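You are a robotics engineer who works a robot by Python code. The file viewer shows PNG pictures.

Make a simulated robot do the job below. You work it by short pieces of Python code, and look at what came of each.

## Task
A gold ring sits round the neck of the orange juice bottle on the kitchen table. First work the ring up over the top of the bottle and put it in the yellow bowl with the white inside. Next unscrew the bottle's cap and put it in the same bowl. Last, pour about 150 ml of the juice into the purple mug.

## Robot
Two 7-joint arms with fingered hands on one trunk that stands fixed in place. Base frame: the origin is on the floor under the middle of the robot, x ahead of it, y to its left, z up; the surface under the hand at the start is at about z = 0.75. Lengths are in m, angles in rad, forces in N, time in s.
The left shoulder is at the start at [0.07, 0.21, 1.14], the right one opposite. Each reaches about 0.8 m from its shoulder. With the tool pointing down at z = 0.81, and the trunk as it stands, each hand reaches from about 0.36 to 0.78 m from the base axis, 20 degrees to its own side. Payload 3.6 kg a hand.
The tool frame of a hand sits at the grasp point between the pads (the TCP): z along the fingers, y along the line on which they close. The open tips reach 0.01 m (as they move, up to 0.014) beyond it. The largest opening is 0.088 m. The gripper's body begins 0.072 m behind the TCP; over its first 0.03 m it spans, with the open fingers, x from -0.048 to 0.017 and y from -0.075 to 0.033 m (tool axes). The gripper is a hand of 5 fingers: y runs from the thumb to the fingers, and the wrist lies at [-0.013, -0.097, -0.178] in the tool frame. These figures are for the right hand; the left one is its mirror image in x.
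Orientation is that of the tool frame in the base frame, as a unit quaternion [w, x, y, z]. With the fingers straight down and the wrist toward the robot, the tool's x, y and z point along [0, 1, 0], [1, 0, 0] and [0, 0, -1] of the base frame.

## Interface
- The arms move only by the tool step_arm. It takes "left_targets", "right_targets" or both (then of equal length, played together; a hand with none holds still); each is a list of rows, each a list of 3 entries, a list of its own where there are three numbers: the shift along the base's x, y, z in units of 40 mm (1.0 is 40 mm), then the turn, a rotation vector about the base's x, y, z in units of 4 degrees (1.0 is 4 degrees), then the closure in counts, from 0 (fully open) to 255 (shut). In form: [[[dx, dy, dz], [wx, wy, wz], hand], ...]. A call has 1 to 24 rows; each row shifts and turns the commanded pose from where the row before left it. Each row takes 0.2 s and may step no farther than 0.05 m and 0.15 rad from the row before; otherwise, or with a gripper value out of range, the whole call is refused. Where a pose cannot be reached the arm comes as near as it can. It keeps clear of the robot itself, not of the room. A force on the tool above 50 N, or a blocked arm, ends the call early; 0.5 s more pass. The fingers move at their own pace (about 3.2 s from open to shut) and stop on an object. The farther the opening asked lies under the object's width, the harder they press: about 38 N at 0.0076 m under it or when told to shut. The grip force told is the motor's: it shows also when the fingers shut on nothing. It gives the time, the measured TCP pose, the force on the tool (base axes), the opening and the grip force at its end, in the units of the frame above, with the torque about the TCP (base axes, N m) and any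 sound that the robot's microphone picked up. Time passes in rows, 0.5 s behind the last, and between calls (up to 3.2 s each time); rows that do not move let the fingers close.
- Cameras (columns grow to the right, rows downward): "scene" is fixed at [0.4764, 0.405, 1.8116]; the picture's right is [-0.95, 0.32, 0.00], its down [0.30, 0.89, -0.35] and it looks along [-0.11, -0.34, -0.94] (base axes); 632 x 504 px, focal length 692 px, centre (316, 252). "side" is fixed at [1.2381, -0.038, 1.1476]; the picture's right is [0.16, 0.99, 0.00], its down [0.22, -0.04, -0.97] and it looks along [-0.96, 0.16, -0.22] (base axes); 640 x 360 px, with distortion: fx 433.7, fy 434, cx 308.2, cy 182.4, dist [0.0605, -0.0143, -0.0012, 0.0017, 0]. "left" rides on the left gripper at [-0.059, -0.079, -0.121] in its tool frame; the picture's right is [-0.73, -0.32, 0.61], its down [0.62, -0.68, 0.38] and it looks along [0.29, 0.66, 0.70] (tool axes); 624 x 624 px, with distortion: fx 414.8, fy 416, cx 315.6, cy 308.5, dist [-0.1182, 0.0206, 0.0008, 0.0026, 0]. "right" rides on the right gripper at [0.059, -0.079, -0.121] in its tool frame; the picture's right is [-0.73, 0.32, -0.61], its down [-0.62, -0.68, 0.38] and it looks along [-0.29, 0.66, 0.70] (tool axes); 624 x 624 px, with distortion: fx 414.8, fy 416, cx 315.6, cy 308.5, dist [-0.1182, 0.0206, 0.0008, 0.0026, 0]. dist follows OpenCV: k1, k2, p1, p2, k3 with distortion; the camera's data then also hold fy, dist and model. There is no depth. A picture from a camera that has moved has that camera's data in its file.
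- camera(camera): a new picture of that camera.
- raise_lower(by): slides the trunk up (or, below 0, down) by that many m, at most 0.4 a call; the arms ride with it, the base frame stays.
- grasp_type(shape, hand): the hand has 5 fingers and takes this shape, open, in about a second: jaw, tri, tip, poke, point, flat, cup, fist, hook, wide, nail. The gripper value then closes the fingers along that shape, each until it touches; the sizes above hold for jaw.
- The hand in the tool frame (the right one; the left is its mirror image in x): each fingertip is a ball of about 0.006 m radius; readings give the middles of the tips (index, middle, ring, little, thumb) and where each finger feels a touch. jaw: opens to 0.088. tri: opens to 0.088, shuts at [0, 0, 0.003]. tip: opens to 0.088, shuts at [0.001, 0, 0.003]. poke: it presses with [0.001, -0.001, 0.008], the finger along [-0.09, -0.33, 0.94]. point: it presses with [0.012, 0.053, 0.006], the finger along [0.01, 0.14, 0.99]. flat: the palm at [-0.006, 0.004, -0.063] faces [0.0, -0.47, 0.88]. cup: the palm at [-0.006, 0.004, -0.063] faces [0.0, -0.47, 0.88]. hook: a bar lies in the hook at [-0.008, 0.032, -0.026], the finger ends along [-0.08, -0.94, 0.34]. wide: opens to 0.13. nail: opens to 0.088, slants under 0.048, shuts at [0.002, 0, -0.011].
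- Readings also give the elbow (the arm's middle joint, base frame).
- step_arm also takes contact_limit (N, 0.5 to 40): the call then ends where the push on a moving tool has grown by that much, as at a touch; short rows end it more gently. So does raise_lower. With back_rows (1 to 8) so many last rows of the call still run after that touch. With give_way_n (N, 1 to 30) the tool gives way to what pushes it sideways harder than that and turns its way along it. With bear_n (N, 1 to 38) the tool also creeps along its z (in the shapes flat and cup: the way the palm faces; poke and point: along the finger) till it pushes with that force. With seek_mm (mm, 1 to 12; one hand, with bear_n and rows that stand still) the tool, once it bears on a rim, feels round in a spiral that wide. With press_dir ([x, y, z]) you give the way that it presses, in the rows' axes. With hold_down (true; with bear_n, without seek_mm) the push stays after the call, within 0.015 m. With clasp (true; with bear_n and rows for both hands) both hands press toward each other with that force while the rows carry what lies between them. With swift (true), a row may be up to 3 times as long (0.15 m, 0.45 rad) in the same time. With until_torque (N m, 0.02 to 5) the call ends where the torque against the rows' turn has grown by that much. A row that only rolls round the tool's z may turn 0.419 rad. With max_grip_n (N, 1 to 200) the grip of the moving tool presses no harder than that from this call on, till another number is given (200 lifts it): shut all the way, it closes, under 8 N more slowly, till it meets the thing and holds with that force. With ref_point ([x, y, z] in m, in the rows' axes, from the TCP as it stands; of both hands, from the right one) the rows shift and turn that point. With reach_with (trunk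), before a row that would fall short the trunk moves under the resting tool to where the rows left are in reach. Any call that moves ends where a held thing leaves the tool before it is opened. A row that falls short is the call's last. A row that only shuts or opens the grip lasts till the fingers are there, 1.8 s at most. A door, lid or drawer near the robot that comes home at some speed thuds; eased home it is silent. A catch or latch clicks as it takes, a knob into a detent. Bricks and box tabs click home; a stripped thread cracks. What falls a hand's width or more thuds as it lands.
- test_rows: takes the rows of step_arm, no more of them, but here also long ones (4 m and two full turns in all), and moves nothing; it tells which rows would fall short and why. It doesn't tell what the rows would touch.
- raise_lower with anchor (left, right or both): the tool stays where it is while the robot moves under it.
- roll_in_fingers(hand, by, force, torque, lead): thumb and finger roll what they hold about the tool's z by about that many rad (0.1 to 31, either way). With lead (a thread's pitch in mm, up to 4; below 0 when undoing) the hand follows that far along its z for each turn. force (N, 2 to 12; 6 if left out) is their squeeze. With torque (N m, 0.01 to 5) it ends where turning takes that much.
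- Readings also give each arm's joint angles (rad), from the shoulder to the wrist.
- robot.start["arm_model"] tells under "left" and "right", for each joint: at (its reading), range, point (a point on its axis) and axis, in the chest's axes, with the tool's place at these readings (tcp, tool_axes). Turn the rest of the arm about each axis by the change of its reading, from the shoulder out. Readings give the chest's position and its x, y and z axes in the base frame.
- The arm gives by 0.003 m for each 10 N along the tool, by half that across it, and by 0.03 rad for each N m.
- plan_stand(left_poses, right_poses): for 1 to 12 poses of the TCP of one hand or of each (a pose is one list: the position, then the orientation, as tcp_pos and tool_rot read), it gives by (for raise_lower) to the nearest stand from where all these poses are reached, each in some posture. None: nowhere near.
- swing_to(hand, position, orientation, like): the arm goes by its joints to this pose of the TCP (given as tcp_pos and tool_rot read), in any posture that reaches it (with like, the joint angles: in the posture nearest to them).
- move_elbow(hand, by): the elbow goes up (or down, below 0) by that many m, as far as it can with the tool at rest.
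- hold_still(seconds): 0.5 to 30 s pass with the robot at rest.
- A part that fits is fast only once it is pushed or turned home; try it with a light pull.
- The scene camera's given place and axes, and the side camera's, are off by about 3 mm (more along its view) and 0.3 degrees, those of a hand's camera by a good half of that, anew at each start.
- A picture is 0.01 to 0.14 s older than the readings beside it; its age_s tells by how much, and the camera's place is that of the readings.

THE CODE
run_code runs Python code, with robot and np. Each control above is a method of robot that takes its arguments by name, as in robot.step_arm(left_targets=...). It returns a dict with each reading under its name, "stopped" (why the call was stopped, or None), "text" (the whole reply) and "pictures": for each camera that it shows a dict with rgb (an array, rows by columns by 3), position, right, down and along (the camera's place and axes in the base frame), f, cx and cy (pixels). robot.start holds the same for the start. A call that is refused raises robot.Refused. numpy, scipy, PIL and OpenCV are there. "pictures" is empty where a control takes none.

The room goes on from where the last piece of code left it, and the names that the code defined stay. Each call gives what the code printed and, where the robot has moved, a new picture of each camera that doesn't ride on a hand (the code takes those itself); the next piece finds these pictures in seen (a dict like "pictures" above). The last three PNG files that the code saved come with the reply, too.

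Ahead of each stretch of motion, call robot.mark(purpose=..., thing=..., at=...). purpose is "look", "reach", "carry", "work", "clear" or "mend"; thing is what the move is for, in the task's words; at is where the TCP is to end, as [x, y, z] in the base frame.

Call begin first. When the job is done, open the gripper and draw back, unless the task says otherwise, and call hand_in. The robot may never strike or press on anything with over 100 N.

Request:
begin()

```text
The code runs in /workdir/runs/start0.
time: 0.0
left_tcp_pos: [0.4074, 0.3975, 1.1657]
left_tool_rot: [0.0, 0.707, 0.708, -0.001]
left_wrist_force: [-0.2, -0.1, 0.8]
left_torque: [0.02, 0.03, 0.0]
left_opening: 0.0878
left_gripper_force: 0.0
left_shape: jaw
left_fingertips: [[-0.0049, 0.0491, 0.0012], [0.0093, 0.0493, 0.0031], [0.0227, 0.0506, -0.0007], [0.0359, 0.0474, -0.0164], [-0.0002, -0.0498, 0.0012]]
left_joint angles: [0.483, 2.012, -0.07, 2.007, 1.887, -1.18, 0.394]
left_elbow: [0.0344, 0.4896, 1.269]
right_tcp_pos: [0.5881, -0.0472, 1.1564]
right_tool_rot: [0.001, 0.707, 0.707, -0.001]
right_wrist_force: [-0.7, -0.3, -1.3]
right_torque: [0.01, -0.04, -0.02]
right_opening: 0.0875
right_gripper_force: 0.0
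right_shape: jaw
right_fingertips: [[0.0046, 0.0488, 0.0016], [-0.0088, 0.0495, 0.003], [-0.0229, 0.0501, 0.0001], [-0.0355, 0.048, -0.0165], [0.0005, -0.0501, 0.0009]]
right_joint angles: [2.066, 0.394, -1.658, 1.459, -1.695, 1.412, -2.059]
right_elbow: [0.33, -0.3015, 1.277]
trunk travel left (down, up): [-0.676, 0.264]
chest position: [0.0016, 0.0006, 1.1395]
chest axes: [[1.0, 0.0004, -0.0022], [-0.0004, 1.0, -0.0012], [0.0022, 0.0012, 1.0]]
at 0 s; pictures: scene, side
```

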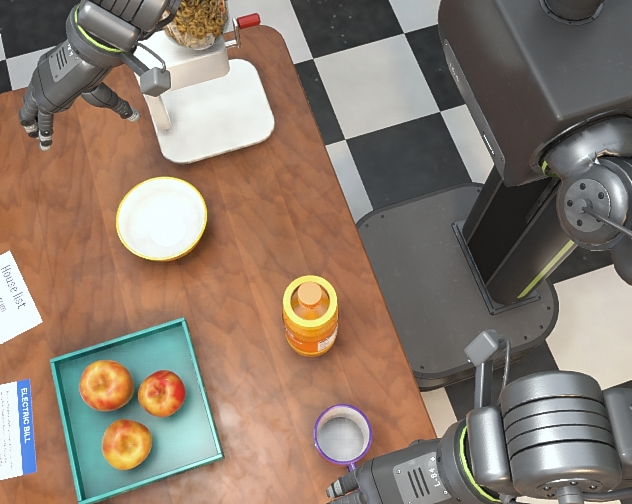

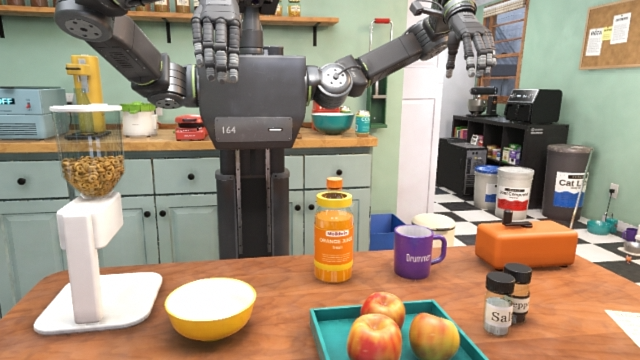

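```python
from PIL import Image
import cv2, json
S=robot.start
print(S.keys())
print(json.dumps(S['arm_model'],default=lambda a:np.asarray(a).tolist()))
P=S['pictures']
for k,v in P.items(): print(k,{a:b for a,b in v.items() if a!='rgb'})
def crop(p,box,sc,name):
    im=Image.fromarray(np.asarray(p['rgb']).astype(np.uint8)).crop(box)
    im=im.resize((int(im.width*sc),int(im.height*sc)),Image.BICUBIC); im.save(name)
crop(P['scene'],(260,250,400,490),5,'a.png')
crop(P['side'],(290,165,460,295),7,'b.png')
```

```text
dict_keys(['stopped', 'text', 'time', 'left_tcp_pos', 'left_tool_rot', 'left_wrist_force', 'left_torque', 'left_opening', 'left_gripper_force', 'left_shape', 'left_fingertips', 'left_joint angles', 'left_elbow', 'right_tcp_pos', 'right_tool_rot', 'right_wrist_force', 'right_torque', 'right_opening', 'right_gripper_force', 'right_shape', 'right_fingertips', 'right_joint angles', 'right_elbow', 'trunk travel left (down, up)', 'chest position', 'chest axes', 'pictures', 'arm_model'])
{"left": {"at": [0.48433, 2.01271, -0.07034, 2.00695, 1.88653, -1.17914, 0.39375], "range": [[-1.15192, 2.96706], [-0.40143, 2.56563], [-2.56563, 2.56563], [0.03491, 2.51327], [-2.86234, 2.86234], [-1.41372, 1.41372], [-3.00197, 3.00197]], "point": [[0.0674, 0.141, 0.0005], [0.0674, 0.2089, 0.0005], [0.049, 0.2921, 0.0354], [0.0326, 0.4869, 0.1288], [0.1234, 0.4781, 0.1636], [0.3037, 0.4078, 0.2055], [0.337, 0.4079, 0.1617]], "axis": [[0.0, -1.0, -0.0012], [0.884, -0.0006, 0.4675], [0.2, -0.9035, -0.3792], [0.3595, 0.4276, -0.8294], [-0.9106, 0.3549, -0.2117], [-0.3053, -0.9231, -0.234], [-0.6049, -0.0017, 0.7963]], "slides": [false, false, false, false, false, false, false], "tcp": [0.4013, 0.3956, 0.0281], "tool_axes": [[-0.0002, 1.0, 0.002], [1.0, 0.0002, 0.0039], [0.0039, 0.002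, -1.0]]}, "right": {"at": [2.06612, 0.39392, -1.65789, 1.45997, -1.69524, 1.41145, -2.05984], "range": [[-1.15192, 2.96706], [-0.40143, 2.56563], [-2.56563, 2.56563], [0.03491, 2.51327], [-2.86234, 2.86234], [-1.41372, 1.41372], [-3.00197, 3.00197]], "point": [[0.0674, -0.1437, 0.0001], [0.0674, -0.2116, 0.0], [0.1421, -0.247, 0.0406], [0.3273, -0.3028, 0.1382], [0.3929, -0.2357, 0.1651], [0.485, -0.0631, 0.1959], [0.5183, -0.063, 0.1521]], "axis": [[0.0, -1.0, -0.0012], [0.4773, 0.001, -0.8787], [0.8114, -0.3844, 0.4403], [-0.4462, 0.0792, 0.8914], [0.465, 0.8716, 0.1553], [-0.7033, 0.4702, -0.5331], [0.6046, 0.0013, -0.7965]], "slides": [false, false, false, false, false, false, false], "tcp": [0.5825, -0.0502, 0.0184], "tool_axes": [[-0.0004, 1.0, 0.0013], [1.0, 0.0004, 0.0035], [0.0035, 0.0013, -1.0]]}}
scene {'position': array([0.4764, 0.405 , 1.8116]), 'right': array([-0.9481,  0.3179,  0.    ]), 'down': array([ 0.2973,  0.8868, -0.3537]), 'along': array([-0.1124, -0.3354, -0.9354]), 'f': 692.4, 'cx': 316.0, 'cy': 252.0, 'age_s': 0.022}
right {'position': array([0.5086, 0.0123, 1.2765]), 'right': array([ 0.3249, -0.7243,  0.6082]), 'down': array([-0.6807, -0.6255, -0.3812]), 'along': array([ 0.6565, -0.2902, -0.6963]), 'f': 414.8, 'cx': 315.6, 'cy': 308.5, 'fy': 416.0, 'dist': array([-0.1182,  0.0206,  0.0008,  0.0026,  0.    ]), 'model': 'radial', 'age_s': 0.038}
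left {'position': array([0.3281, 0.339 , 1.2872]), 'right': array([-0.3232, -0.7267, -0.6063]), 'down': array([-0.6821,  0.6229, -0.383 ]), 'along': array([ 0.6559,  0.2897, -0.697 ]), 'f': 414.8, 'cx': 315.6, 'cy': 308.5, 'fy': 416.0, 'dist': array([-0.1182,  0.0206,  0.0008,  0.0026,  0.    ]), 'model': 'radial', 'age_s': 0.03}
side {'position': array([ 1.2381, -0.038 ,  1.1476]), 'right': array([0.16  , 0.9871, 0.    ]), 'down': array([ 0.2204, -0.0357, -0.9748]), 'along': array([-0.9622,  0.156 , -0.2232]), 'f': 433.7, 'cx': 308.2, 'cy': 182.4, 'fy': 434.0, 'dist': array([ 0.0605, -0.0143, -0.0012,  0.0017,  0.    ]), 'model': 'radial', 'age_s': 0.028}
at 0 s; pictures: a.png, b.png
```

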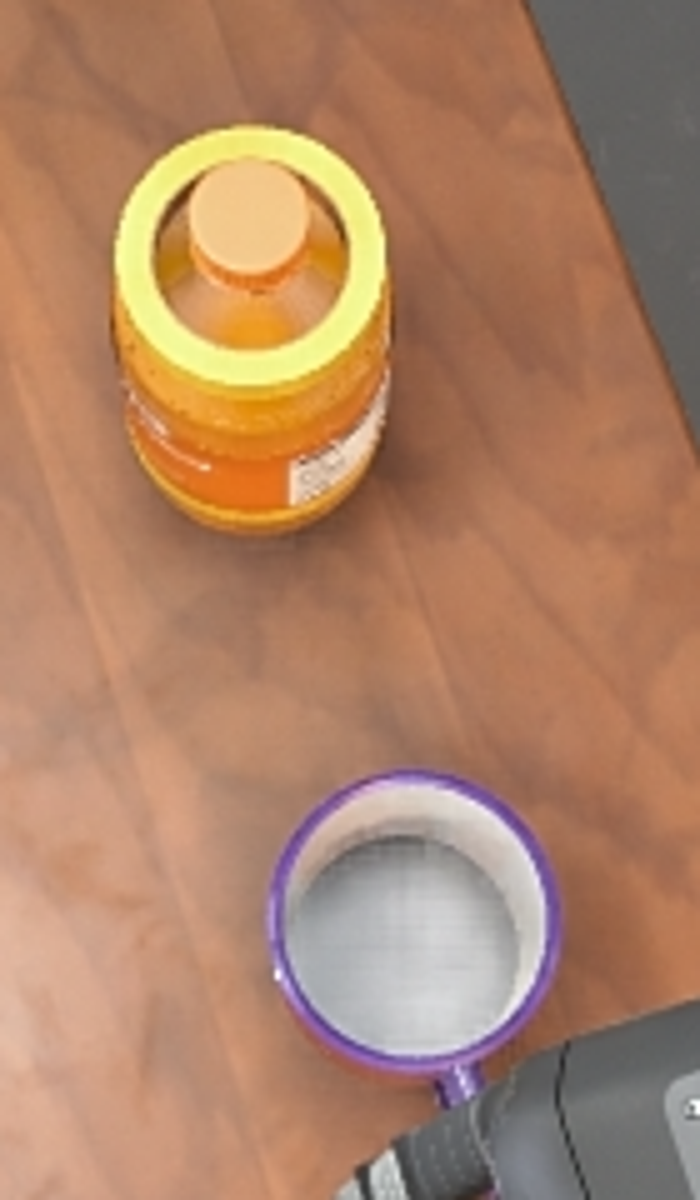

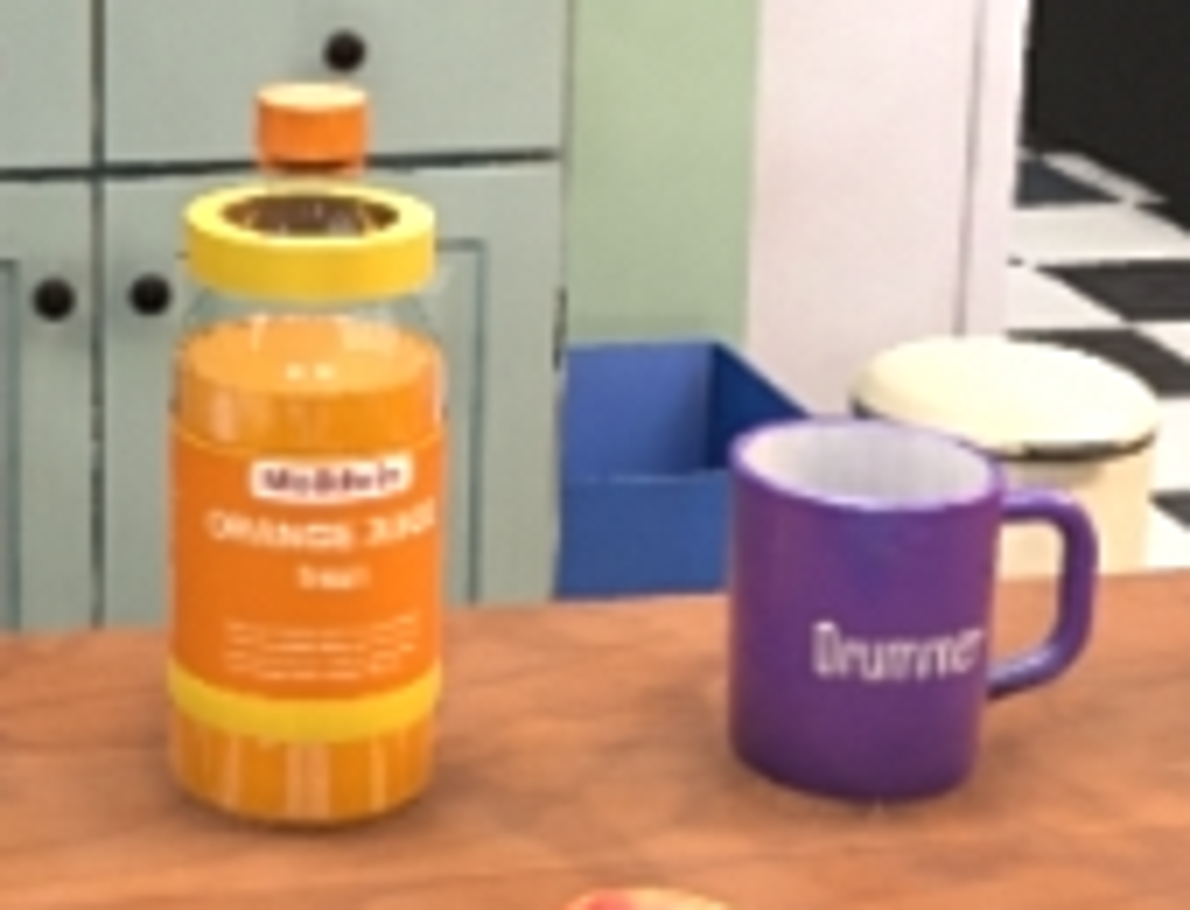

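```python
from scipy.spatial.transform import Rotation as Rot
def KD(p):
    K=np.array([[p['f'],0,p['cx']],[0,p.get('fy',p['f']),p['cy']],[0,0,1.]])
    return K,np.asarray(p.get('dist',np.zeros(5)),float)
def Rc(p): return np.array([p['right'],p['down'],p['along']],float)
def ray(p,u,v):
    K,D=KD(p)
    x=cv2.undistortPoints(np.array([[[u,v]]],float),K,D)[0,0]
    d=Rc(p).T@np.array([x[0],x[1],1]); return np.asarray(p['position'],float),d/np.linalg.norm(d)
def proj(p,X):
    K,D=KD(p); X=np.atleast_2d(X).astype(float)
    Y=(X-p['position'])@Rc(p).T
    return cv2.projectPoints(Y,np.zeros(3),np.zeros(3),K,D)[0][:,0]
def onz(p,u,v,z):
    o,d=ray(p,u,v); return o+d*(z-o[2])/d[2]
def tri(*obs):
    A=np.zeros((3,3));b=np.zeros(3);rs=[]
    for p,u,v in obs:
        o,d=ray(p,u,v);M=np.eye(3)-np.outer(d,d);A+=M;b+=M@o;rs.append((o,M))
    X=np.linalg.solve(A,b); return X,[np.linalg.norm(M@(X-o)) for o,M in rs]
np.set_printoptions(precision=4,suppress=True)
sc=lambda x,y:(P['scene'],260+x/5-.5,250+y/5-.5)
sd=lambda x,y:(P['side'],290+x/7-.5,165+y/7-.5)
print('cap top',tri(sc(249,215),sd(313,95)))
print('ring top',tri(sc(251,255),sd(311,215)))
print('mug rim',tri(sc(415,920),sd(867,465)))
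print('bowl',tri((P['scene'],162,218.5),(P['side'],210.5,299)))
print('bottle bottom front',onz(*sd(303,830),0.75),'mug front',onz(*sd(853,800),.75))
Image.fromarray(P['left']['rgb']).save('a.png');Image.fromarray(P['right']['rgb']).save('b.png')
crop(P['side'],(0,80,320,360),4,'c.png')
```

```text
cap top (array([0.4002, 0.1505, 0.9605]), [np.float64(0.0006486460383751683), np.float64(0.0006486460383751561)])
ring top (array([0.4   , 0.1505, 0.9246]), [np.float64(0.0006133772740634829), np.float64(0.0006133772740635288)])
mug rim (array([0.4101, 0.3203, 0.8423]), [np.float64(0.0009339584322174996), np.float64(0.0009339584322174806)])
bowl (array([ 0.5687, -0.0901,  0.8021]), [np.float64(0.0013812083786492353), np.float64(0.001381208378649225)])
bottle bottom front [0.4387 0.1423 0.75  ] mug front [0.4439 0.3077 0.75  ]
at 0 s; pictures: a.png, b.png, c.png
```

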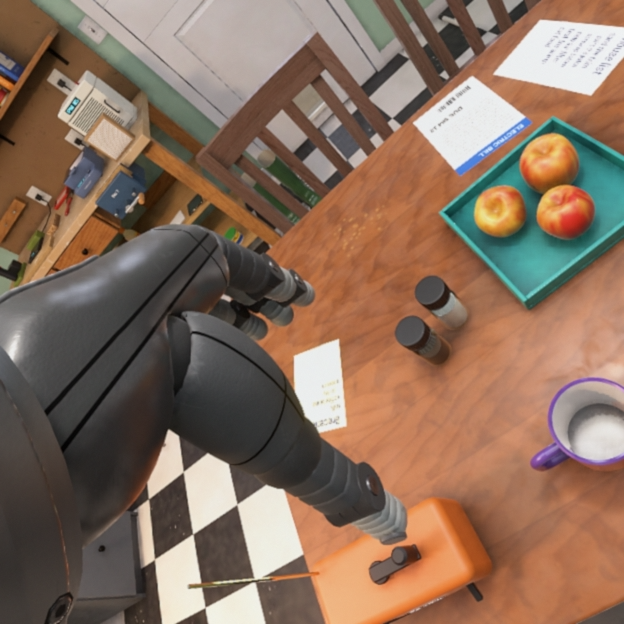

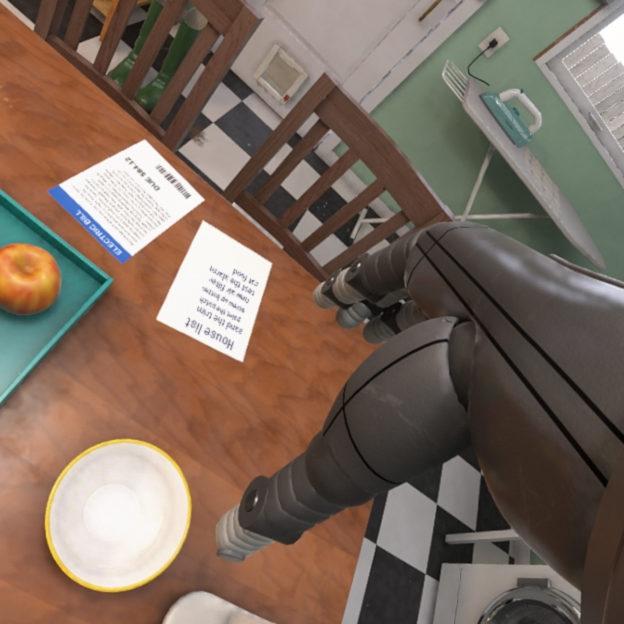

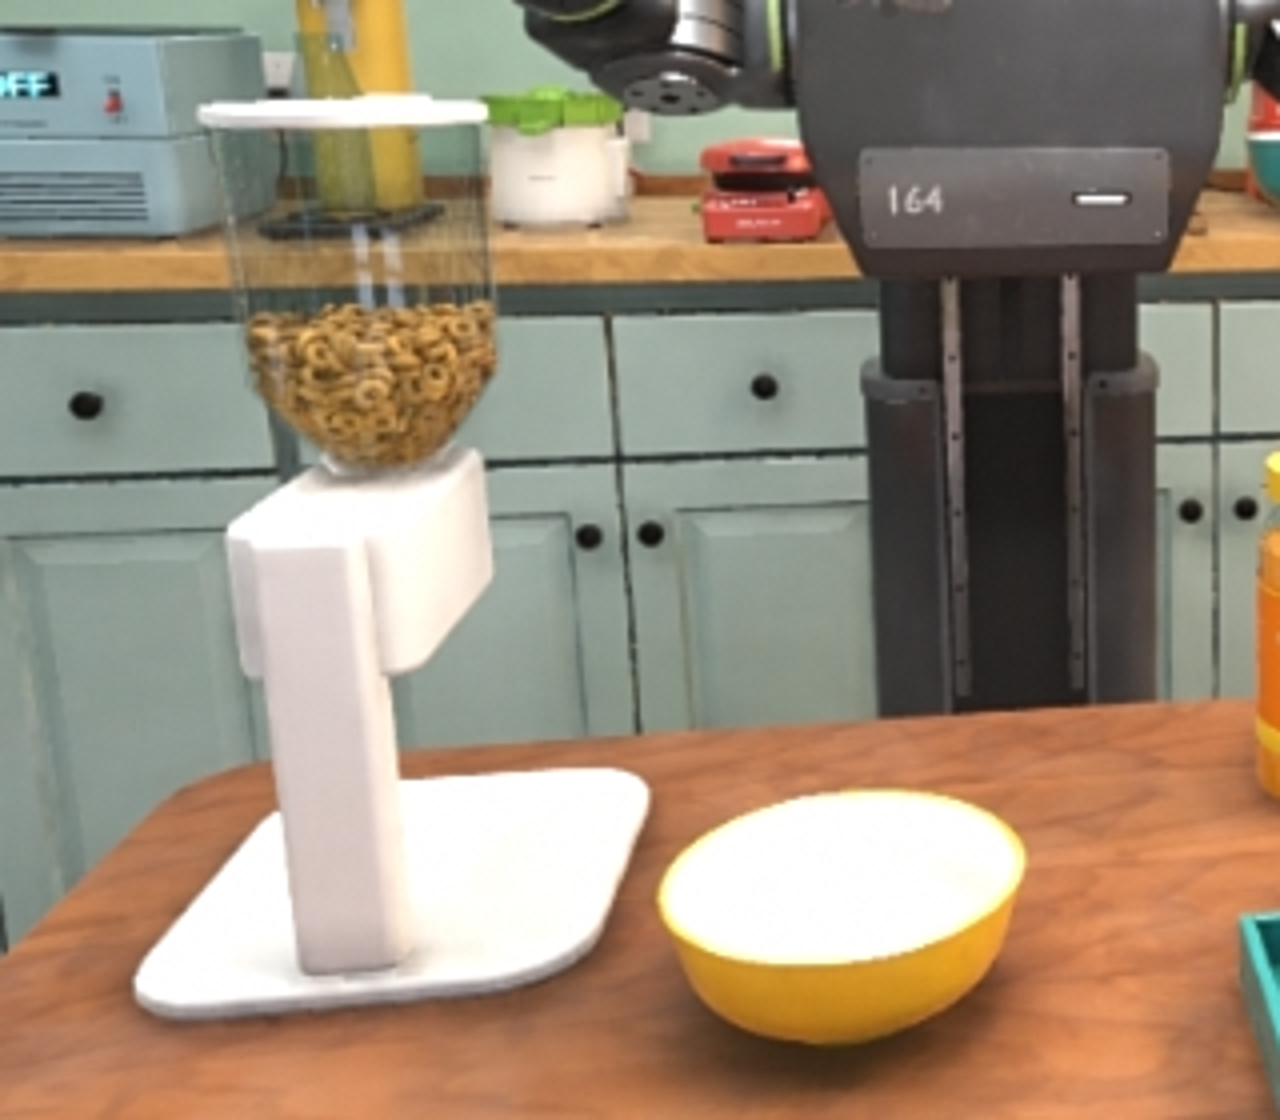

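```python
from PIL import ImageDraw
def circ(c,r,n=90,ax=None):
    t=np.linspace(0,2*np.pi,n)
    pts=np.c_[r*np.cos(t),r*np.sin(t),0*t]
    if ax is not None: pts=pts@ax.T
    return pts+np.asarray(c)
def overlay(p,box,s,curves,name=None,col=(0,0,255)):
    im=Image.fromarray(np.asarray(p['rgb']).astype(np.uint8)).crop(box)
    im=im.resize((int(im.width*s),int(im.height*s)),Image.BICUBIC); d=ImageDraw.Draw(im)
    for c in curves:
        uv=(proj(p,c)+.5-np.array(box[:2]))*s
        for a in uv: d.ellipse([a[0]-1,a[1]-1,a[0]+1,a[1]+1],fill=col)
    if name: im.save(name)
    return im
B=np.array([0.400,0.1505]); M=np.array([0.410,0.3203]); W=np.array([0.5687,-0.0901])
cs=[circ([*B,.9605],.0155,30),circ([*B,.942],.0155,30),circ([*B,.9246],.036),circ([*B,.9246],.026),circ([*B,.909],.036),circ([*B,.88],.039),circ([*B,.755],.039),circ([*M,.8423],.040),circ([*M,.8423],.036),circ([*M,.75],.038)]
overlay(P['scene'],(260,250,400,490),5,cs,'a.png');overlay(P['side'],(290,165,460,295),7,cs,'b.png')
print(tri((P['scene'],162,218.5),(P['side'],210.5,299),(P['right'],118,515)))
print(tri(sc(415,920),sd(867,465),(P['left'],593,420)))
cs=[circ([*W,.802],.072),circ([*W,.757],.03)]
a=overlay(P['scene'],(100,160,230,280),4,cs);b=overlay(P['side'],(150,250,280,360),4,cs);c=overlay(P['right'],(30,420,210,610),3,cs)
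def hcat(ims,name):
    o=Image.new('RGB',(sum(i.width for i in ims),max(i.height for i in ims)));x=0
    for i in ims:o.paste(i,(x,0));x+=i.width
    o.save(name)
hcat([a,b,c],'c.png')
print('disp base',[onz(P['scene'],*q,.76) for q in [(170,163),(274,135),(250,60)]])
print('disp hopper',tri((P['scene'],197,25),(P['side'],94,185)))
o,d=ray(P['side'],86,108);print(o+d*(0.44-o[0])/d[0]);o,d=ray(P['side'],122,108);print(o+d*(0.44-o[0])/d[0])
print('tray',[onz(P['scene'],*q,.78) for q in [(185,319),(222,458),(51,360)]])
print('table edge',[onz(P['scene'],*q,.75) for q in [(290,55),(357,225),(437,435)]])
print('radio',tri((P['side'],507,213),(P['left'],400,558)), onz(P['side'],497,271,.75),onz(P['side'],575,265,.75),onz(P['side'],476,255,.75))
print('antenna',tri((P['side'],590,153),(P['left'],190,586)),tri((P['side'],570,229),(P['left'],316,574)))
print('salt',tri((P['side'],500,277),(P['left'],431,291)),tri((P['side'],517,268),(P['left'],411,331)))
```

```text
(array([ 0.565 , -0.0895,  0.8003]), [np.float64(0.004023729225158919), np.float64(0.0022445459555359626), np.float64(0.004487800358755461)])
(array([0.411 , 0.3207, 0.8428]), [np.float64(0.0017364792508869674), np.float64(0.0004196412757990826), np.float64(0.0015047961193331446)])
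disp base [array([ 0.5347, -0.2052,  0.76  ]), array([ 0.3501, -0.2009,  0.76  ]), array([ 0.3452, -0.3631,  0.76  ])]
disp hopper (array([ 0.4281, -0.2933,  0.9695]), [np.float64(0.0010247983240012936), np.float64(0.0010247983240014682)])
[ 0.44   -0.2869  1.1041]
[ 0.44   -0.2305  1.1041]
tray [array([0.5783, 0.0755, 0.78  ]), array([0.5803, 0.2913, 0.78  ]), array([0.7855, 0.0731, 0.78  ])]
table edge [array([ 0.2712, -0.3576,  0.75  ]), array([0.2689, 0.0005, 0.75  ]), array([0.2705, 0.3581, 0.75  ])]
radio (array([0.3901, 0.5454, 0.8657]), [np.float64(0.0018097717133375767), np.float64(0.0018097717133373763)]) [0.4338 0.5041 0.75  ] [0.4281 0.6906 0.75  ] [0.3446 0.5073 0.75  ]
antenna (array([0.4271, 0.6911, 1.0026]), [np.float64(0.003553624495004848), np.float64(0.003553624495004564)]) (array([0.422 , 0.6738, 0.8333]), [np.float64(0.0016274315827518558), np.float64(0.0016274315827518604)])
salt (array([0.64  , 0.3707, 0.8412]), [np.float64(0.00048419618635719736), np.float64(0.0004841961863572328)]) (array([0.6112, 0.42  , 0.8409]), [np.float64(3.2731790513128856e-05), np.float64(3.2731790513020104e-05)])
at 0 s; pictures: a.png, b.png, c.png
```

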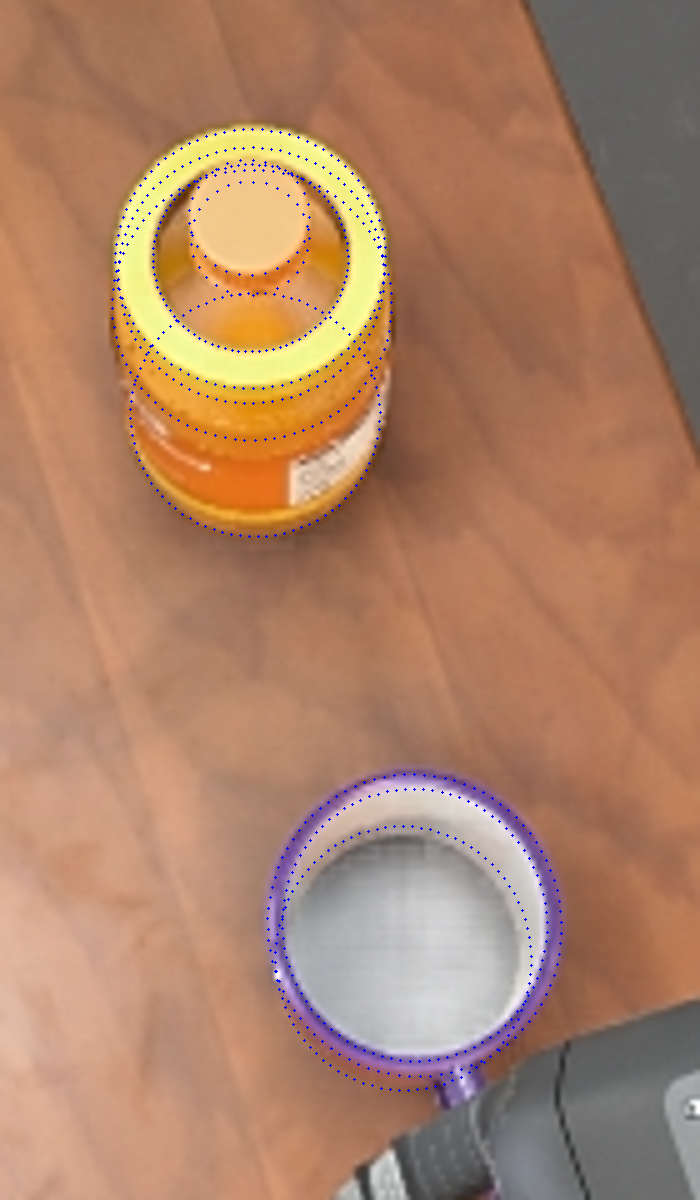

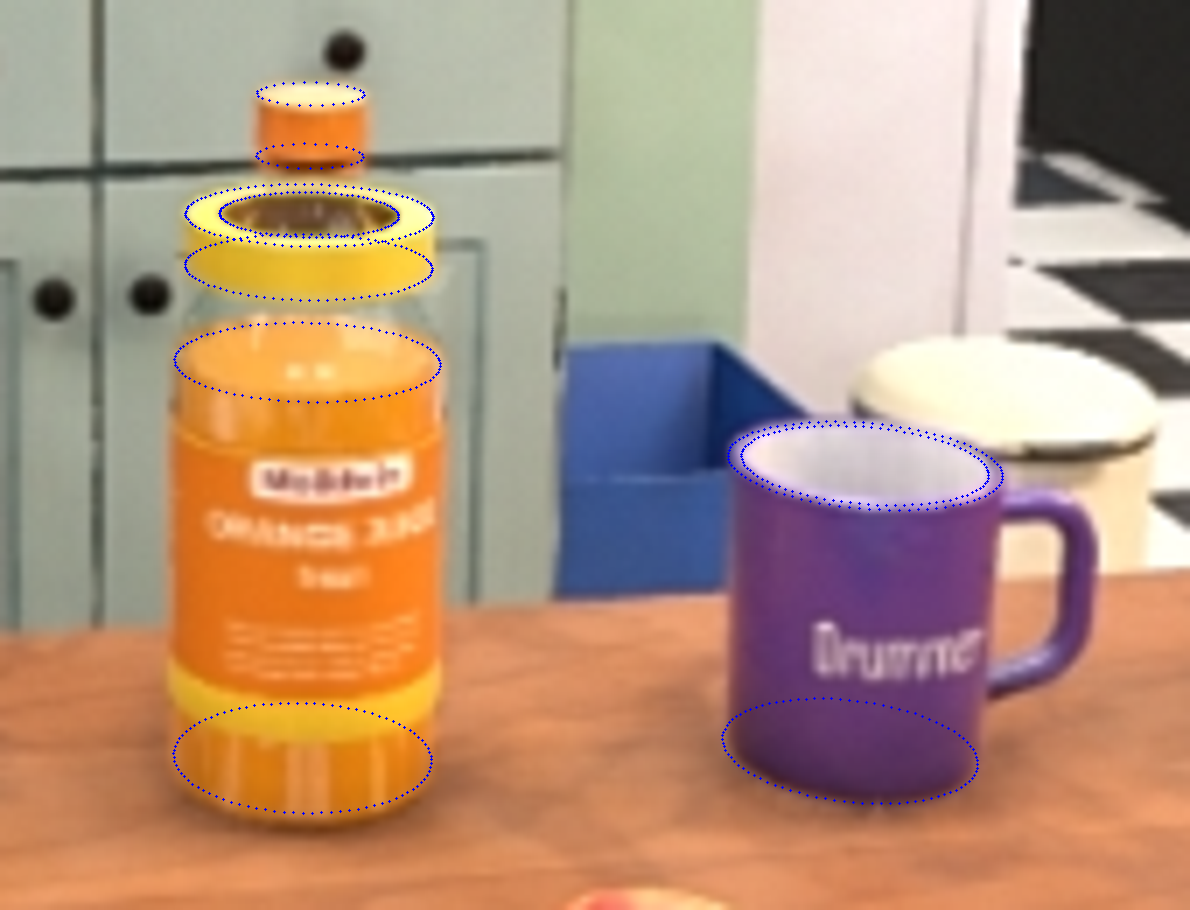

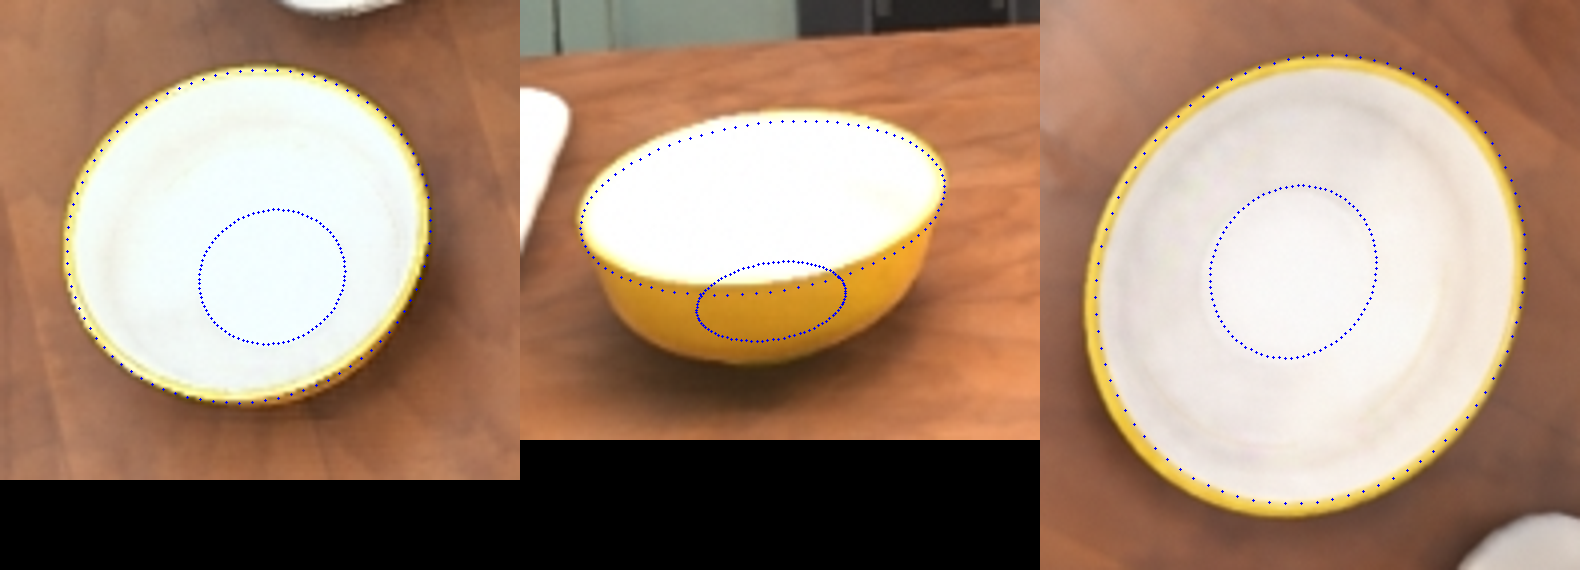

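```python
from scipy.optimize import least_squares
from scipy.spatial.transform import Slerp
AM=S['arm_model']
def q2R(q): return Rot.from_quat([q[1],q[2],q[3],q[0]]).as_matrix()
def R2q(R):
    q=Rot.from_matrix(R).as_quat(); return [float(q[3]),float(q[0]),float(q[1]),float(q[2])]
def rv(v): return Rot.from_rotvec(v).as_matrix()
def fk(h,q,chest=np.array([0.0016,0.0006,1.1395])):
    m=AM[h];R=np.eye(3);t=np.zeros(3);pts=[];axs=[]
    for i in range(7):
        p=np.array(m['point'][i]);a=np.array(m['axis'][i]);a=a/np.linalg.norm(a)
        pts.append(R@p+t+chest);axs.append(R@a)
        Ri=rv(a*(q[i]-m['at'][i]));t=t+R@(p-Ri@p);R=R@Ri
    T=np.array(m['tool_axes']).T
    return R@np.array(m['tcp'])+t+chest,R@T,np.array(pts),np.array(axs)
def Rdown(psi):
    c,s=np.cos(np.radians(psi)),np.sin(np.radians(psi))
    y=np.array([c,s,0]);z=np.array([0,0,-1.]);return np.c_[np.cross(y,z),y,z]
def Rside(h,th):
    c,s=np.cos(np.radians(th)),np.sin(np.radians(th))
    z=np.array([c,s,0]);x=np.array([0,0,1. if h=='right' else -1.]);return np.c_[x,np.cross(z,x),z]
def torows(p0,R0,poses):
    rows=[];p=np.array(p0,float);R=R0
    for p1,R1,g in poses:
        rows.append([((np.array(p1)-p)/.04).tolist(),(np.degrees(Rot.from_matrix(R1@R.T).as_rotvec())/4).tolist(),float(g)])
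        p=np.array(p1,float);R=R1
    return rows
def seg(p0,R0,p1,R1,g0,g1=None,n=None,vs=.035,ws=.12):
    p0=np.array(p0,float);p1=np.array(p1,float);w=Rot.from_matrix(R1@R0.T).as_rotvec()
    if g1 is None:g1=g0
    if n is None:n=max(1,int(np.ceil(max(np.linalg.norm(p1-p0)/vs,np.linalg.norm(w)/ws))))
    return [(p0+(p1-p0)*k/n,rv(w*k/n)@R0,g0+(g1-g0)*k/n) for k in range(1,n+1)]
last=S
def cur(h): return np.array(last[h+'_tcp_pos']),q2R(last[h+'_tool_rot'])
p,R=cur('right')
r=robot.test_rows(right_targets=torows(p,R,[([*B,1.02],Rdown(45),0),([*B,.917],Rdown(45),0),([*B,1.0],Rdown(45),0),([*W,.95],Rdown(-20),0),([*W,.775],Rdown(-20),0)]))
print(r)
p,R=cur('left')
Rg=Rside('left',-60)
r=robot.test_rows(left_targets=torows(p,R,[(np.array([*B,.93])-Rg[:,2]*.11,Rg,0),(np.array([*B,.84])-Rg[:,2]*.08,Rg,0),(np.array([*B,.84])+Rg[:,2]*.012,Rg,0)]))
print(r)
print(tri((P['scene'],248,21),(P['side'],105,215)))
for z in (.88,.9,.92):print(onz(P['scene'],259,19,z),onz(P['scene'],236,42,z))
crop(P['scene'],(120,0,300,180),5,'a.png')
crop(P['side'],(40,0,520,160),3,'b.png')
```

```text
{'stopped': None, 'text': 'every row is in reach\nright fingertips at the last pose, as now bent (base frame): [[0.615, -0.104, 0.773], [0.611, -0.117, 0.772], [0.606, -0.13, 0.775], [0.6, -0.142, 0.791], [0.52, -0.074, 0.774]]', 'every row is in reach': '', 'right fingertips at the last pose, as now bent (base frame)': [[0.615, -0.104, 0.773], [0.611, -0.117, 0.772], [0.606, -0.13, 0.775], [0.6, -0.142, 0.791], [0.52, -0.074, 0.774]], 'pictures': {}}
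{'stopped': None, 'text': 'left hand would fall short: row 1, 2, 3 (row 1: joint 3 at its end (1 is at the shoulder); short by 0.034 m and 0.209 rad; another posture of the arm reaches the last pose; with reach_with the robot looks for a place from which the rows are in reach)\nleft fingertips at the last pose, as now bent (base frame): [[0.447, 0.163, 0.845], [0.449, 0.162, 0.831], [0.447, 0.165, 0.818], [0.437, 0.178, 0.805], [0.361, 0.114, 0.84]]', 'left hand would fall short': 'row 1, 2, 3 (row 1: joint 3 at its end (1 is at the shoulder); short by 0.034 m and 0.209 rad; another posture of the arm reaches the last pose; with reach_with the robot looks for a place from which the rows are in reach)', 'left fingertips at the last pose, as now bent (base frame)': [[0.447, 0.163, 0.845], [0.449, 0.162, 0.831], [0.447, 0.165, 0.818], [0.437, 0.178, 0.805], [0.361, 0.114, 0.84]], 'pictures': {}}
(array([ 0.3445, -0.3167,  0.8975]), [np.float64(0.01493857526294912), np.float64(0.014938575262949443)])
[ 0.323  -0.3481  0.88  ] [ 0.3718 -0.3162  0.88  ]
[ 0.3263 -0.332   0.9   ] [ 0.374  -0.3007  0.9   ]
[ 0.3296 -0.3158  0.92  ] [ 0.3762 -0.2852  0.92  ]
at 0 s; pictures: scene, side, a.png, b.png
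```

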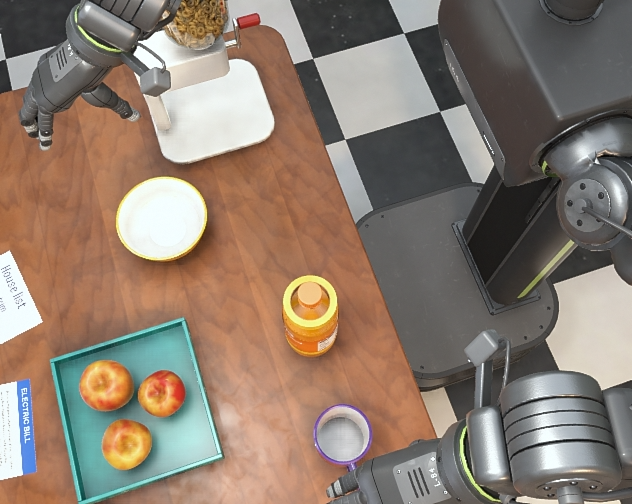

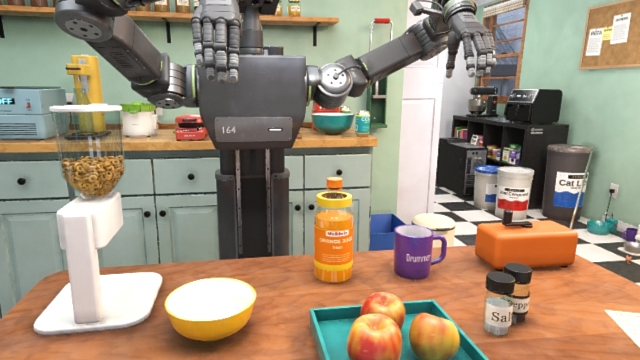

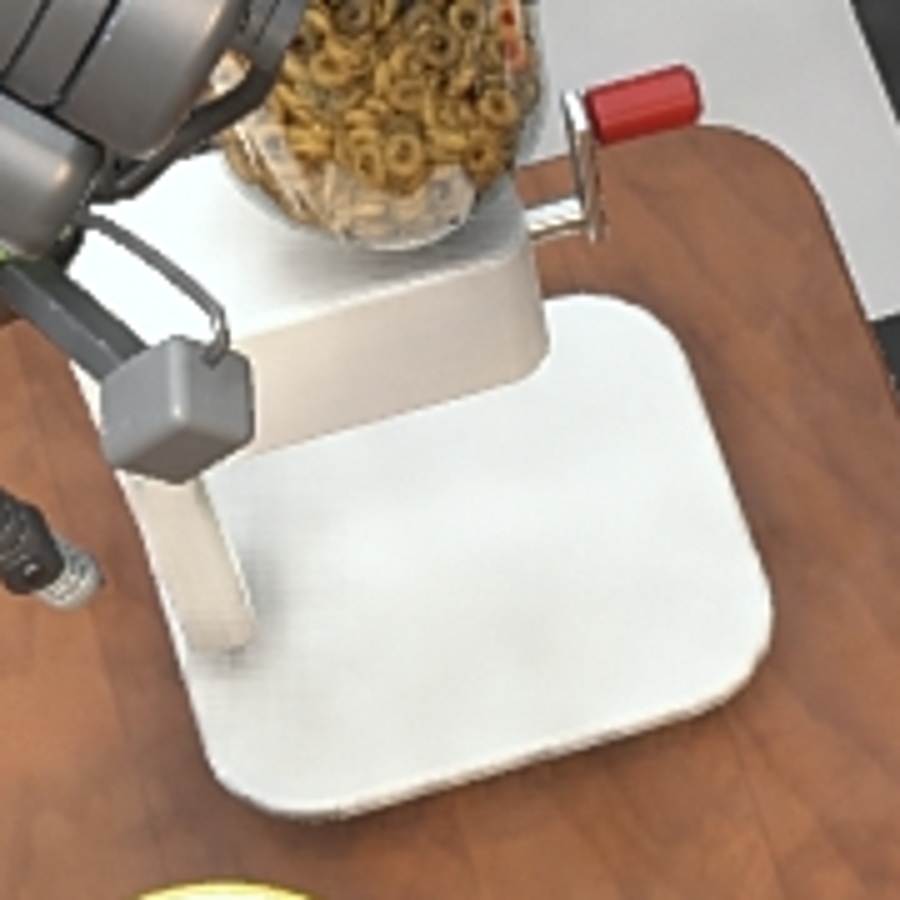

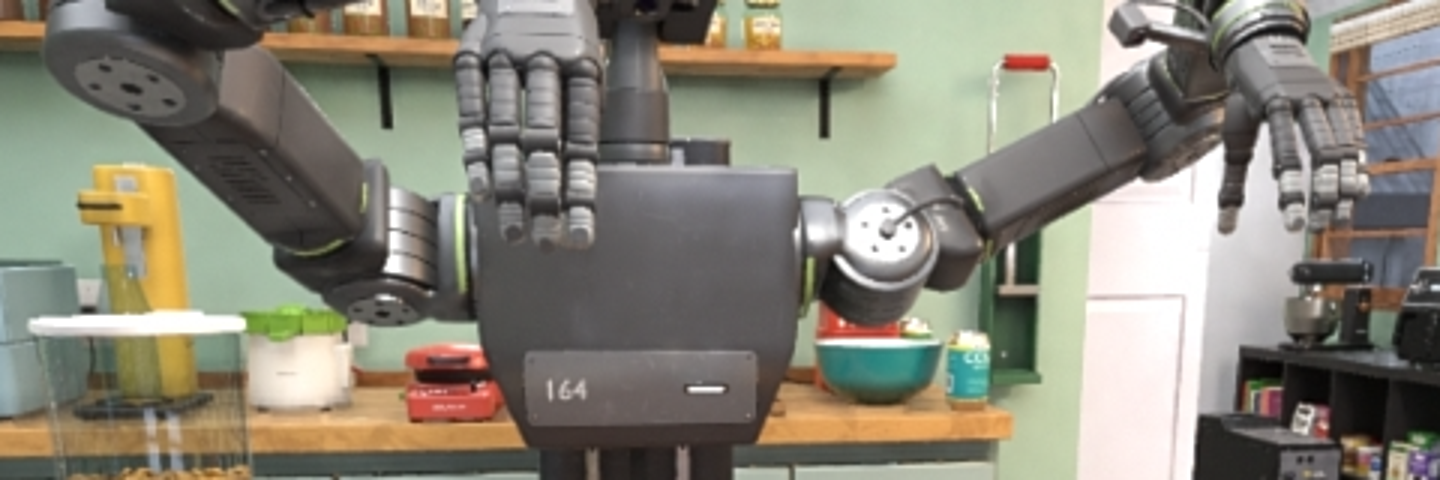

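```python
CH0=np.array(S['chest position'])
def ik(h,q,p,R,chest=CH0,it=40,k=0.0):
    q=np.array(q,float);lim=np.array(AM[h]['range']);mid=lim.mean(1);hw=(lim[:,1]-lim[:,0])/2
    for i in range(it):
        pt,Rt,pts,axs=fk(h,q,chest)
        e=np.r_[p-pt,Rot.from_matrix(R@Rt.T).as_rotvec()*.3]
        J=np.r_[np.cross(axs,pt-pts).T,axs.T*.3]
        Ji=J.T@np.linalg.inv(J@J.T+1e-5*np.eye(6))
        dq=Ji@e
        if i<3: dq+=(np.eye(7)-Ji@J)@(-k*((q-mid)/hw)**3)
        dq*=min(1,.2/max(1e-9,np.abs(dq).max()))
        q=np.clip(q+dq,lim[:,0],lim[:,1])
        if i>3 and np.linalg.norm(e)<1e-4:break
    return q,np.linalg.norm(e)
def dcyl(X,c,r,ztop):
    X=np.atleast_2d(X);a=np.linalg.norm(X[:,:2]-c,axis=1)-r;b=X[:,2]-ztop
    return np.where((a>0)&(b>0),np.hypot(a,b),np.maximum(a,b)).min()
def armpts(h,q,chest=CH0):
    pt,Rt,pts,axs=fk(h,q,chest)
    ch=[pts[2],pts[3],pts[4],pts[5],pts[6]]
    return np.concatenate([np.linspace(a,b,8) for a,b in zip(ch[:-1],ch[1:])]),pts
DC=np.array([.428,-.291])
def simpath(h,q,p,R,wps,chest=CH0,k=0.,pr=True):
    for p1,R1 in wps:
        dm=9
        for pp,RR,_ in seg(p,R,p1,R1,0):
            q,e=ik(h,q,pp,RR,chest,k=k);X,pts=armpts(h,q,chest);dm=min(dm,dcyl(X,DC,.06,1.105))
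        if pr:print(np.array(p1),'q',q.round(2),'e %.3f'%e,'elb',pts[3].round(3),'wr',pts[5].round(3),'disp %.3f'%dm)
        p,R=np.array(p1),R1
    return q
W=np.array([.568,-.088])
for dz in (0,.1):
  for k in (0,.1):
    for pb in (-45,-20,10):
        print('dz',dz,'k',k,'psi',pb)
        p,R=cur('right')
        simpath('right',S['right_joint angles'],p+[0,0,dz],R,[([*B,.917],Rdown(45)),([*W,.95],Rdown(pb)),([*W,.775],Rdown(pb))],CH0+[0,0,dz],k)
```

```text
dz 0 k 0 psi -45
[0.4    0.1505 0.917 ] q [ 1.7   0.08 -1.83  1.9  -2.17  1.02 -1.86] e 0.000 elb [ 0.375 -0.207  1.172] wr [0.34  0.073 1.095] disp 0.078
[ 0.568 -0.088  0.95 ] q [ 1.97  0.24 -2.15  1.59 -1.76  1.41 -1.03] e 0.000 elb [ 0.355 -0.261  1.243] wr [ 0.491 -0.028  1.128] disp 0.072
[ 0.568 -0.088  0.775] q [ 1.62  0.12 -2.3   1.39 -1.99  1.22 -0.85] e 0.000 elb [ 0.377 -0.227  1.135] wr [ 0.491 -0.028  0.953] disp 0.032
dz 0 k 0 psi -20
[0.4    0.1505 0.917 ] q [ 1.7   0.08 -1.83  1.9  -2.17  1.02 -1.86] e 0.000 elb [ 0.375 -0.207  1.172] wr [0.34  0.073 1.095] disp 0.078
[ 0.568 -0.088  0.95 ] q [ 1.77  0.47 -1.86  1.75 -2.08  1.4  -1.43] e 0.000 elb [ 0.351 -0.326  1.188] wr [ 0.473 -0.067  1.128] disp 0.061
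[ 0.568 -0.088  0.775] q [ 1.45  0.37 -2.02  1.55 -2.39  1.19 -1.25] e 0.000 elb [ 0.361 -0.298  1.093] wr [ 0.473 -0.067  0.953] disp -0.015
dz 0 k 0 psi 10
[0.4    0.1505 0.917 ] q [ 1.7   0.08 -1.83  1.9  -2.17  1.02 -1.86] e 0.000 elb [ 0.375 -0.207  1.172] wr [0.34  0.073 1.095] disp 0.078
[ 0.568 -0.088  0.95 ] q [ 1.79  0.61 -1.89  1.8  -2.05  1.04 -1.93] e 0.000 elb [ 0.331 -0.365  1.189] wr [ 0.475 -0.117  1.128] disp 0.050
[ 0.568 -0.088  0.775] q [ 1.45  0.52 -2.01  1.61 -2.45  0.84 -1.72] e 0.000 elb [ 0.345 -0.339  1.093] wr [ 0.475 -0.117  0.953] disp -0.033
dz 0 k 0.1 psi -45
[0.4    0.1505 0.917 ] q [ 1.81  0.04 -1.93  1.9  -2.13  0.92 -1.78] e 0.000 elb [ 0.37  -0.197  1.204] wr [0.34  0.073 1.095] disp 0.111
[ 0.568 -0.088  0.95 ] q [ 2.    0.22 -2.19  1.59 -1.72  1.37 -1.02] e 0.000 elb [ 0.353 -0.255  1.252] wr [ 0.491 -0.028  1.128] disp 0.108
[ 0.568 -0.088  0.775] q [ 1.63  0.11 -2.32  1.39 -1.98  1.21 -0.85] e 0.000 elb [ 0.377 -0.225  1.138] wr [ 0.491 -0.028  0.953] disp 0.034
dz 0 k 0.1 psi -20
[0.4    0.1505 0.917 ] q [ 1.81  0.04 -1.93  1.9  -2.13  0.92 -1.78] e 0.000 elb [ 0.37  -0.197  1.204] wr [0.34  0.073 1.095] disp 0.111
[ 0.568 -0.088  0.95 ] q [ 1.93  0.41 -2.07  1.75 -1.97  1.25 -1.35] e 0.000 elb [ 0.346 -0.31   1.23 ] wr [ 0.473 -0.067  1.128] disp 0.087
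[ 0.568 -0.088  0.775] q [ 1.57  0.31 -2.19  1.55 -2.3   1.1  -1.15] e 0.000 elb [ 0.368 -0.282  1.122] wr [ 0.473 -0.067  0.953] disp -0.006
dz 0 k 0.1 psi 10
[0.4    0.1505 0.917 ] q [ 1.81  0.04 -1.93  1.9  -2.13  0.92 -1.78] e 0.000 elb [ 0.37  -0.197  1.204] wr [0.34  0.073 1.095] disp 0.111
[ 0.568 -0.088  0.95 ] q [ 1.84  0.6  -1.96  1.8  -2.03  0.99 -1.91] e 0.000 elb [ 0.331 -0.361  1.202] wr [ 0.475 -0.117  1.128] disp 0.056
[ 0.568 -0.088  0.775] q [ 1.43  0.52 -1.98  1.61 -2.46  0.85 -1.74] e 0.000 elb [ 0.344 -0.341  1.089] wr [ 0.475 -0.117  0.953] disp -0.033
dz 0.1 k 0 psi -45
[0.4    0.1505 0.917 ] q [ 1.5   0.04 -1.98  1.79 -2.42  0.94 -1.78] e 0.000 elb [ 0.375 -0.195  1.207] wr [0.34  0.073 1.095] disp 0.113
[ 0.568 -0.088  0.95 ] q [ 1.69  0.24 -2.1   1.52 -2.    1.41 -0.95] e 0.000 elb [ 0.372 -0.261  1.261] wr [ 0.491 -0.028  1.128] disp 0.088
[ 0.568 -0.088  0.775] q [ 1.3   0.07 -2.23  1.09 -2.18  1.17 -0.9 ] e 0.000 elb [ 0.361 -0.211  1.142] wr [ 0.491 -0.028  0.953] disp 0.051
dz 0.1 k 0 psi -20
[0.4    0.1505 0.917 ] q [ 1.5   0.04 -1.98  1.79 -2.42  0.94 -1.78] e 0.000 elb [ 0.375 -0.195  1.207] wr [0.34  0.073 1.095] disp 0.113
[ 0.568 -0.088  0.95 ] q [ 1.55  0.44 -1.9   1.68 -2.3   1.32 -1.35] e 0.000 elb [ 0.358 -0.318  1.224] wr [ 0.473 -0.067  1.128] disp 0.079
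[ 0.568 -0.088  0.775] q [ 1.22  0.28 -2.02  1.27 -2.54  1.05 -1.23] e 0.000 elb [ 0.348 -0.27   1.123] wr [ 0.473 -0.067  0.953] disp 0.002
dz 0.1 k 0 psi 10
[0.4    0.1505 0.917 ] q [ 1.5   0.04 -1.98  1.79 -2.42  0.94 -1.78] e 0.000 elb [ 0.375 -0.195  1.207] wr [0.34  0.073 1.095] disp 0.113
[ 0.568 -0.088  0.95 ] q [ 1.63  0.56 -2.01  1.74 -2.28  0.91 -1.78] e 0.000 elb [ 0.343 -0.352  1.243] wr [ 0.475 -0.117  1.128] disp 0.070
[ 0.568 -0.088  0.775] q [ 1.24  0.4  -2.06  1.34 -2.62  0.68 -1.62] e 0.000 elb [ 0.342 -0.306  1.133] wr [ 0.475 -0.117  0.953] disp -0.016
dz 0.1 k 0.1 psi -45
[0.4    0.1505 0.917 ] q [ 1.56  0.01 -2.03  1.79 -2.41  0.9  -1.72] e 0.000 elb [ 0.376 -0.188  1.223] wr [0.34  0.073 1.095] disp 0.130
[ 0.568 -0.088  0.95 ] q [ 1.73  0.22 -2.17  1.52 -1.95  1.36 -0.93] e 0.000 elb [ 0.372 -0.254  1.273] wr [ 0.491 -0.028  1.128] disp 0.113
[ 0.568 -0.088  0.775] q [ 1.32  0.06 -2.26  1.09 -2.15  1.15 -0.89] e 0.000 elb [ 0.363 -0.207  1.146] wr [ 0.491 -0.028  0.953] disp 0.054
dz 0.1 k 0.1 psi -20
[0.4    0.1505 0.917 ] q [ 1.56  0.01 -2.03  1.79 -2.41  0.9  -1.72] e 0.000 elb [ 0.376 -0.188  1.223] wr [0.34  0.073 1.095] disp 0.130
[ 0.568 -0.088  0.95 ] q [ 1.66  0.4  -2.04  1.68 -2.22  1.24 -1.27] e 0.000 elb [ 0.361 -0.308  1.252] wr [ 0.473 -0.067  1.128] disp 0.094
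[ 0.568 -0.088  0.775] q [ 1.28  0.24 -2.13  1.27 -2.48  1.01 -1.16] e 0.000 elb [ 0.356 -0.261  1.138] wr [ 0.473 -0.067  0.953] disp 0.013
dz 0.1 k 0.1 psi 10
[0.4    0.1505 0.917 ] q [ 1.56  0.01 -2.03  1.79 -2.41  0.9  -1.72] e 0.000 elb [ 0.376 -0.188  1.223] wr [0.34  0.073 1.095] disp 0.130
[ 0.568 -0.088  0.95 ] q [ 1.59  0.57 -1.96  1.74 -2.29  0.93 -1.81] e 0.000 elb [ 0.341 -0.355  1.235] wr [ 0.475 -0.117  1.128] disp 0.066
[ 0.568 -0.088  0.775] q [ 1.17  0.43 -1.92  1.34 -2.64  0.72 -1.73] e 0.000 elb [ 0.332 -0.314  1.117] wr [ 0.475 -0.117  0.953] disp -0.017
at 0 s; pictures: none, as the robot has not moved
```

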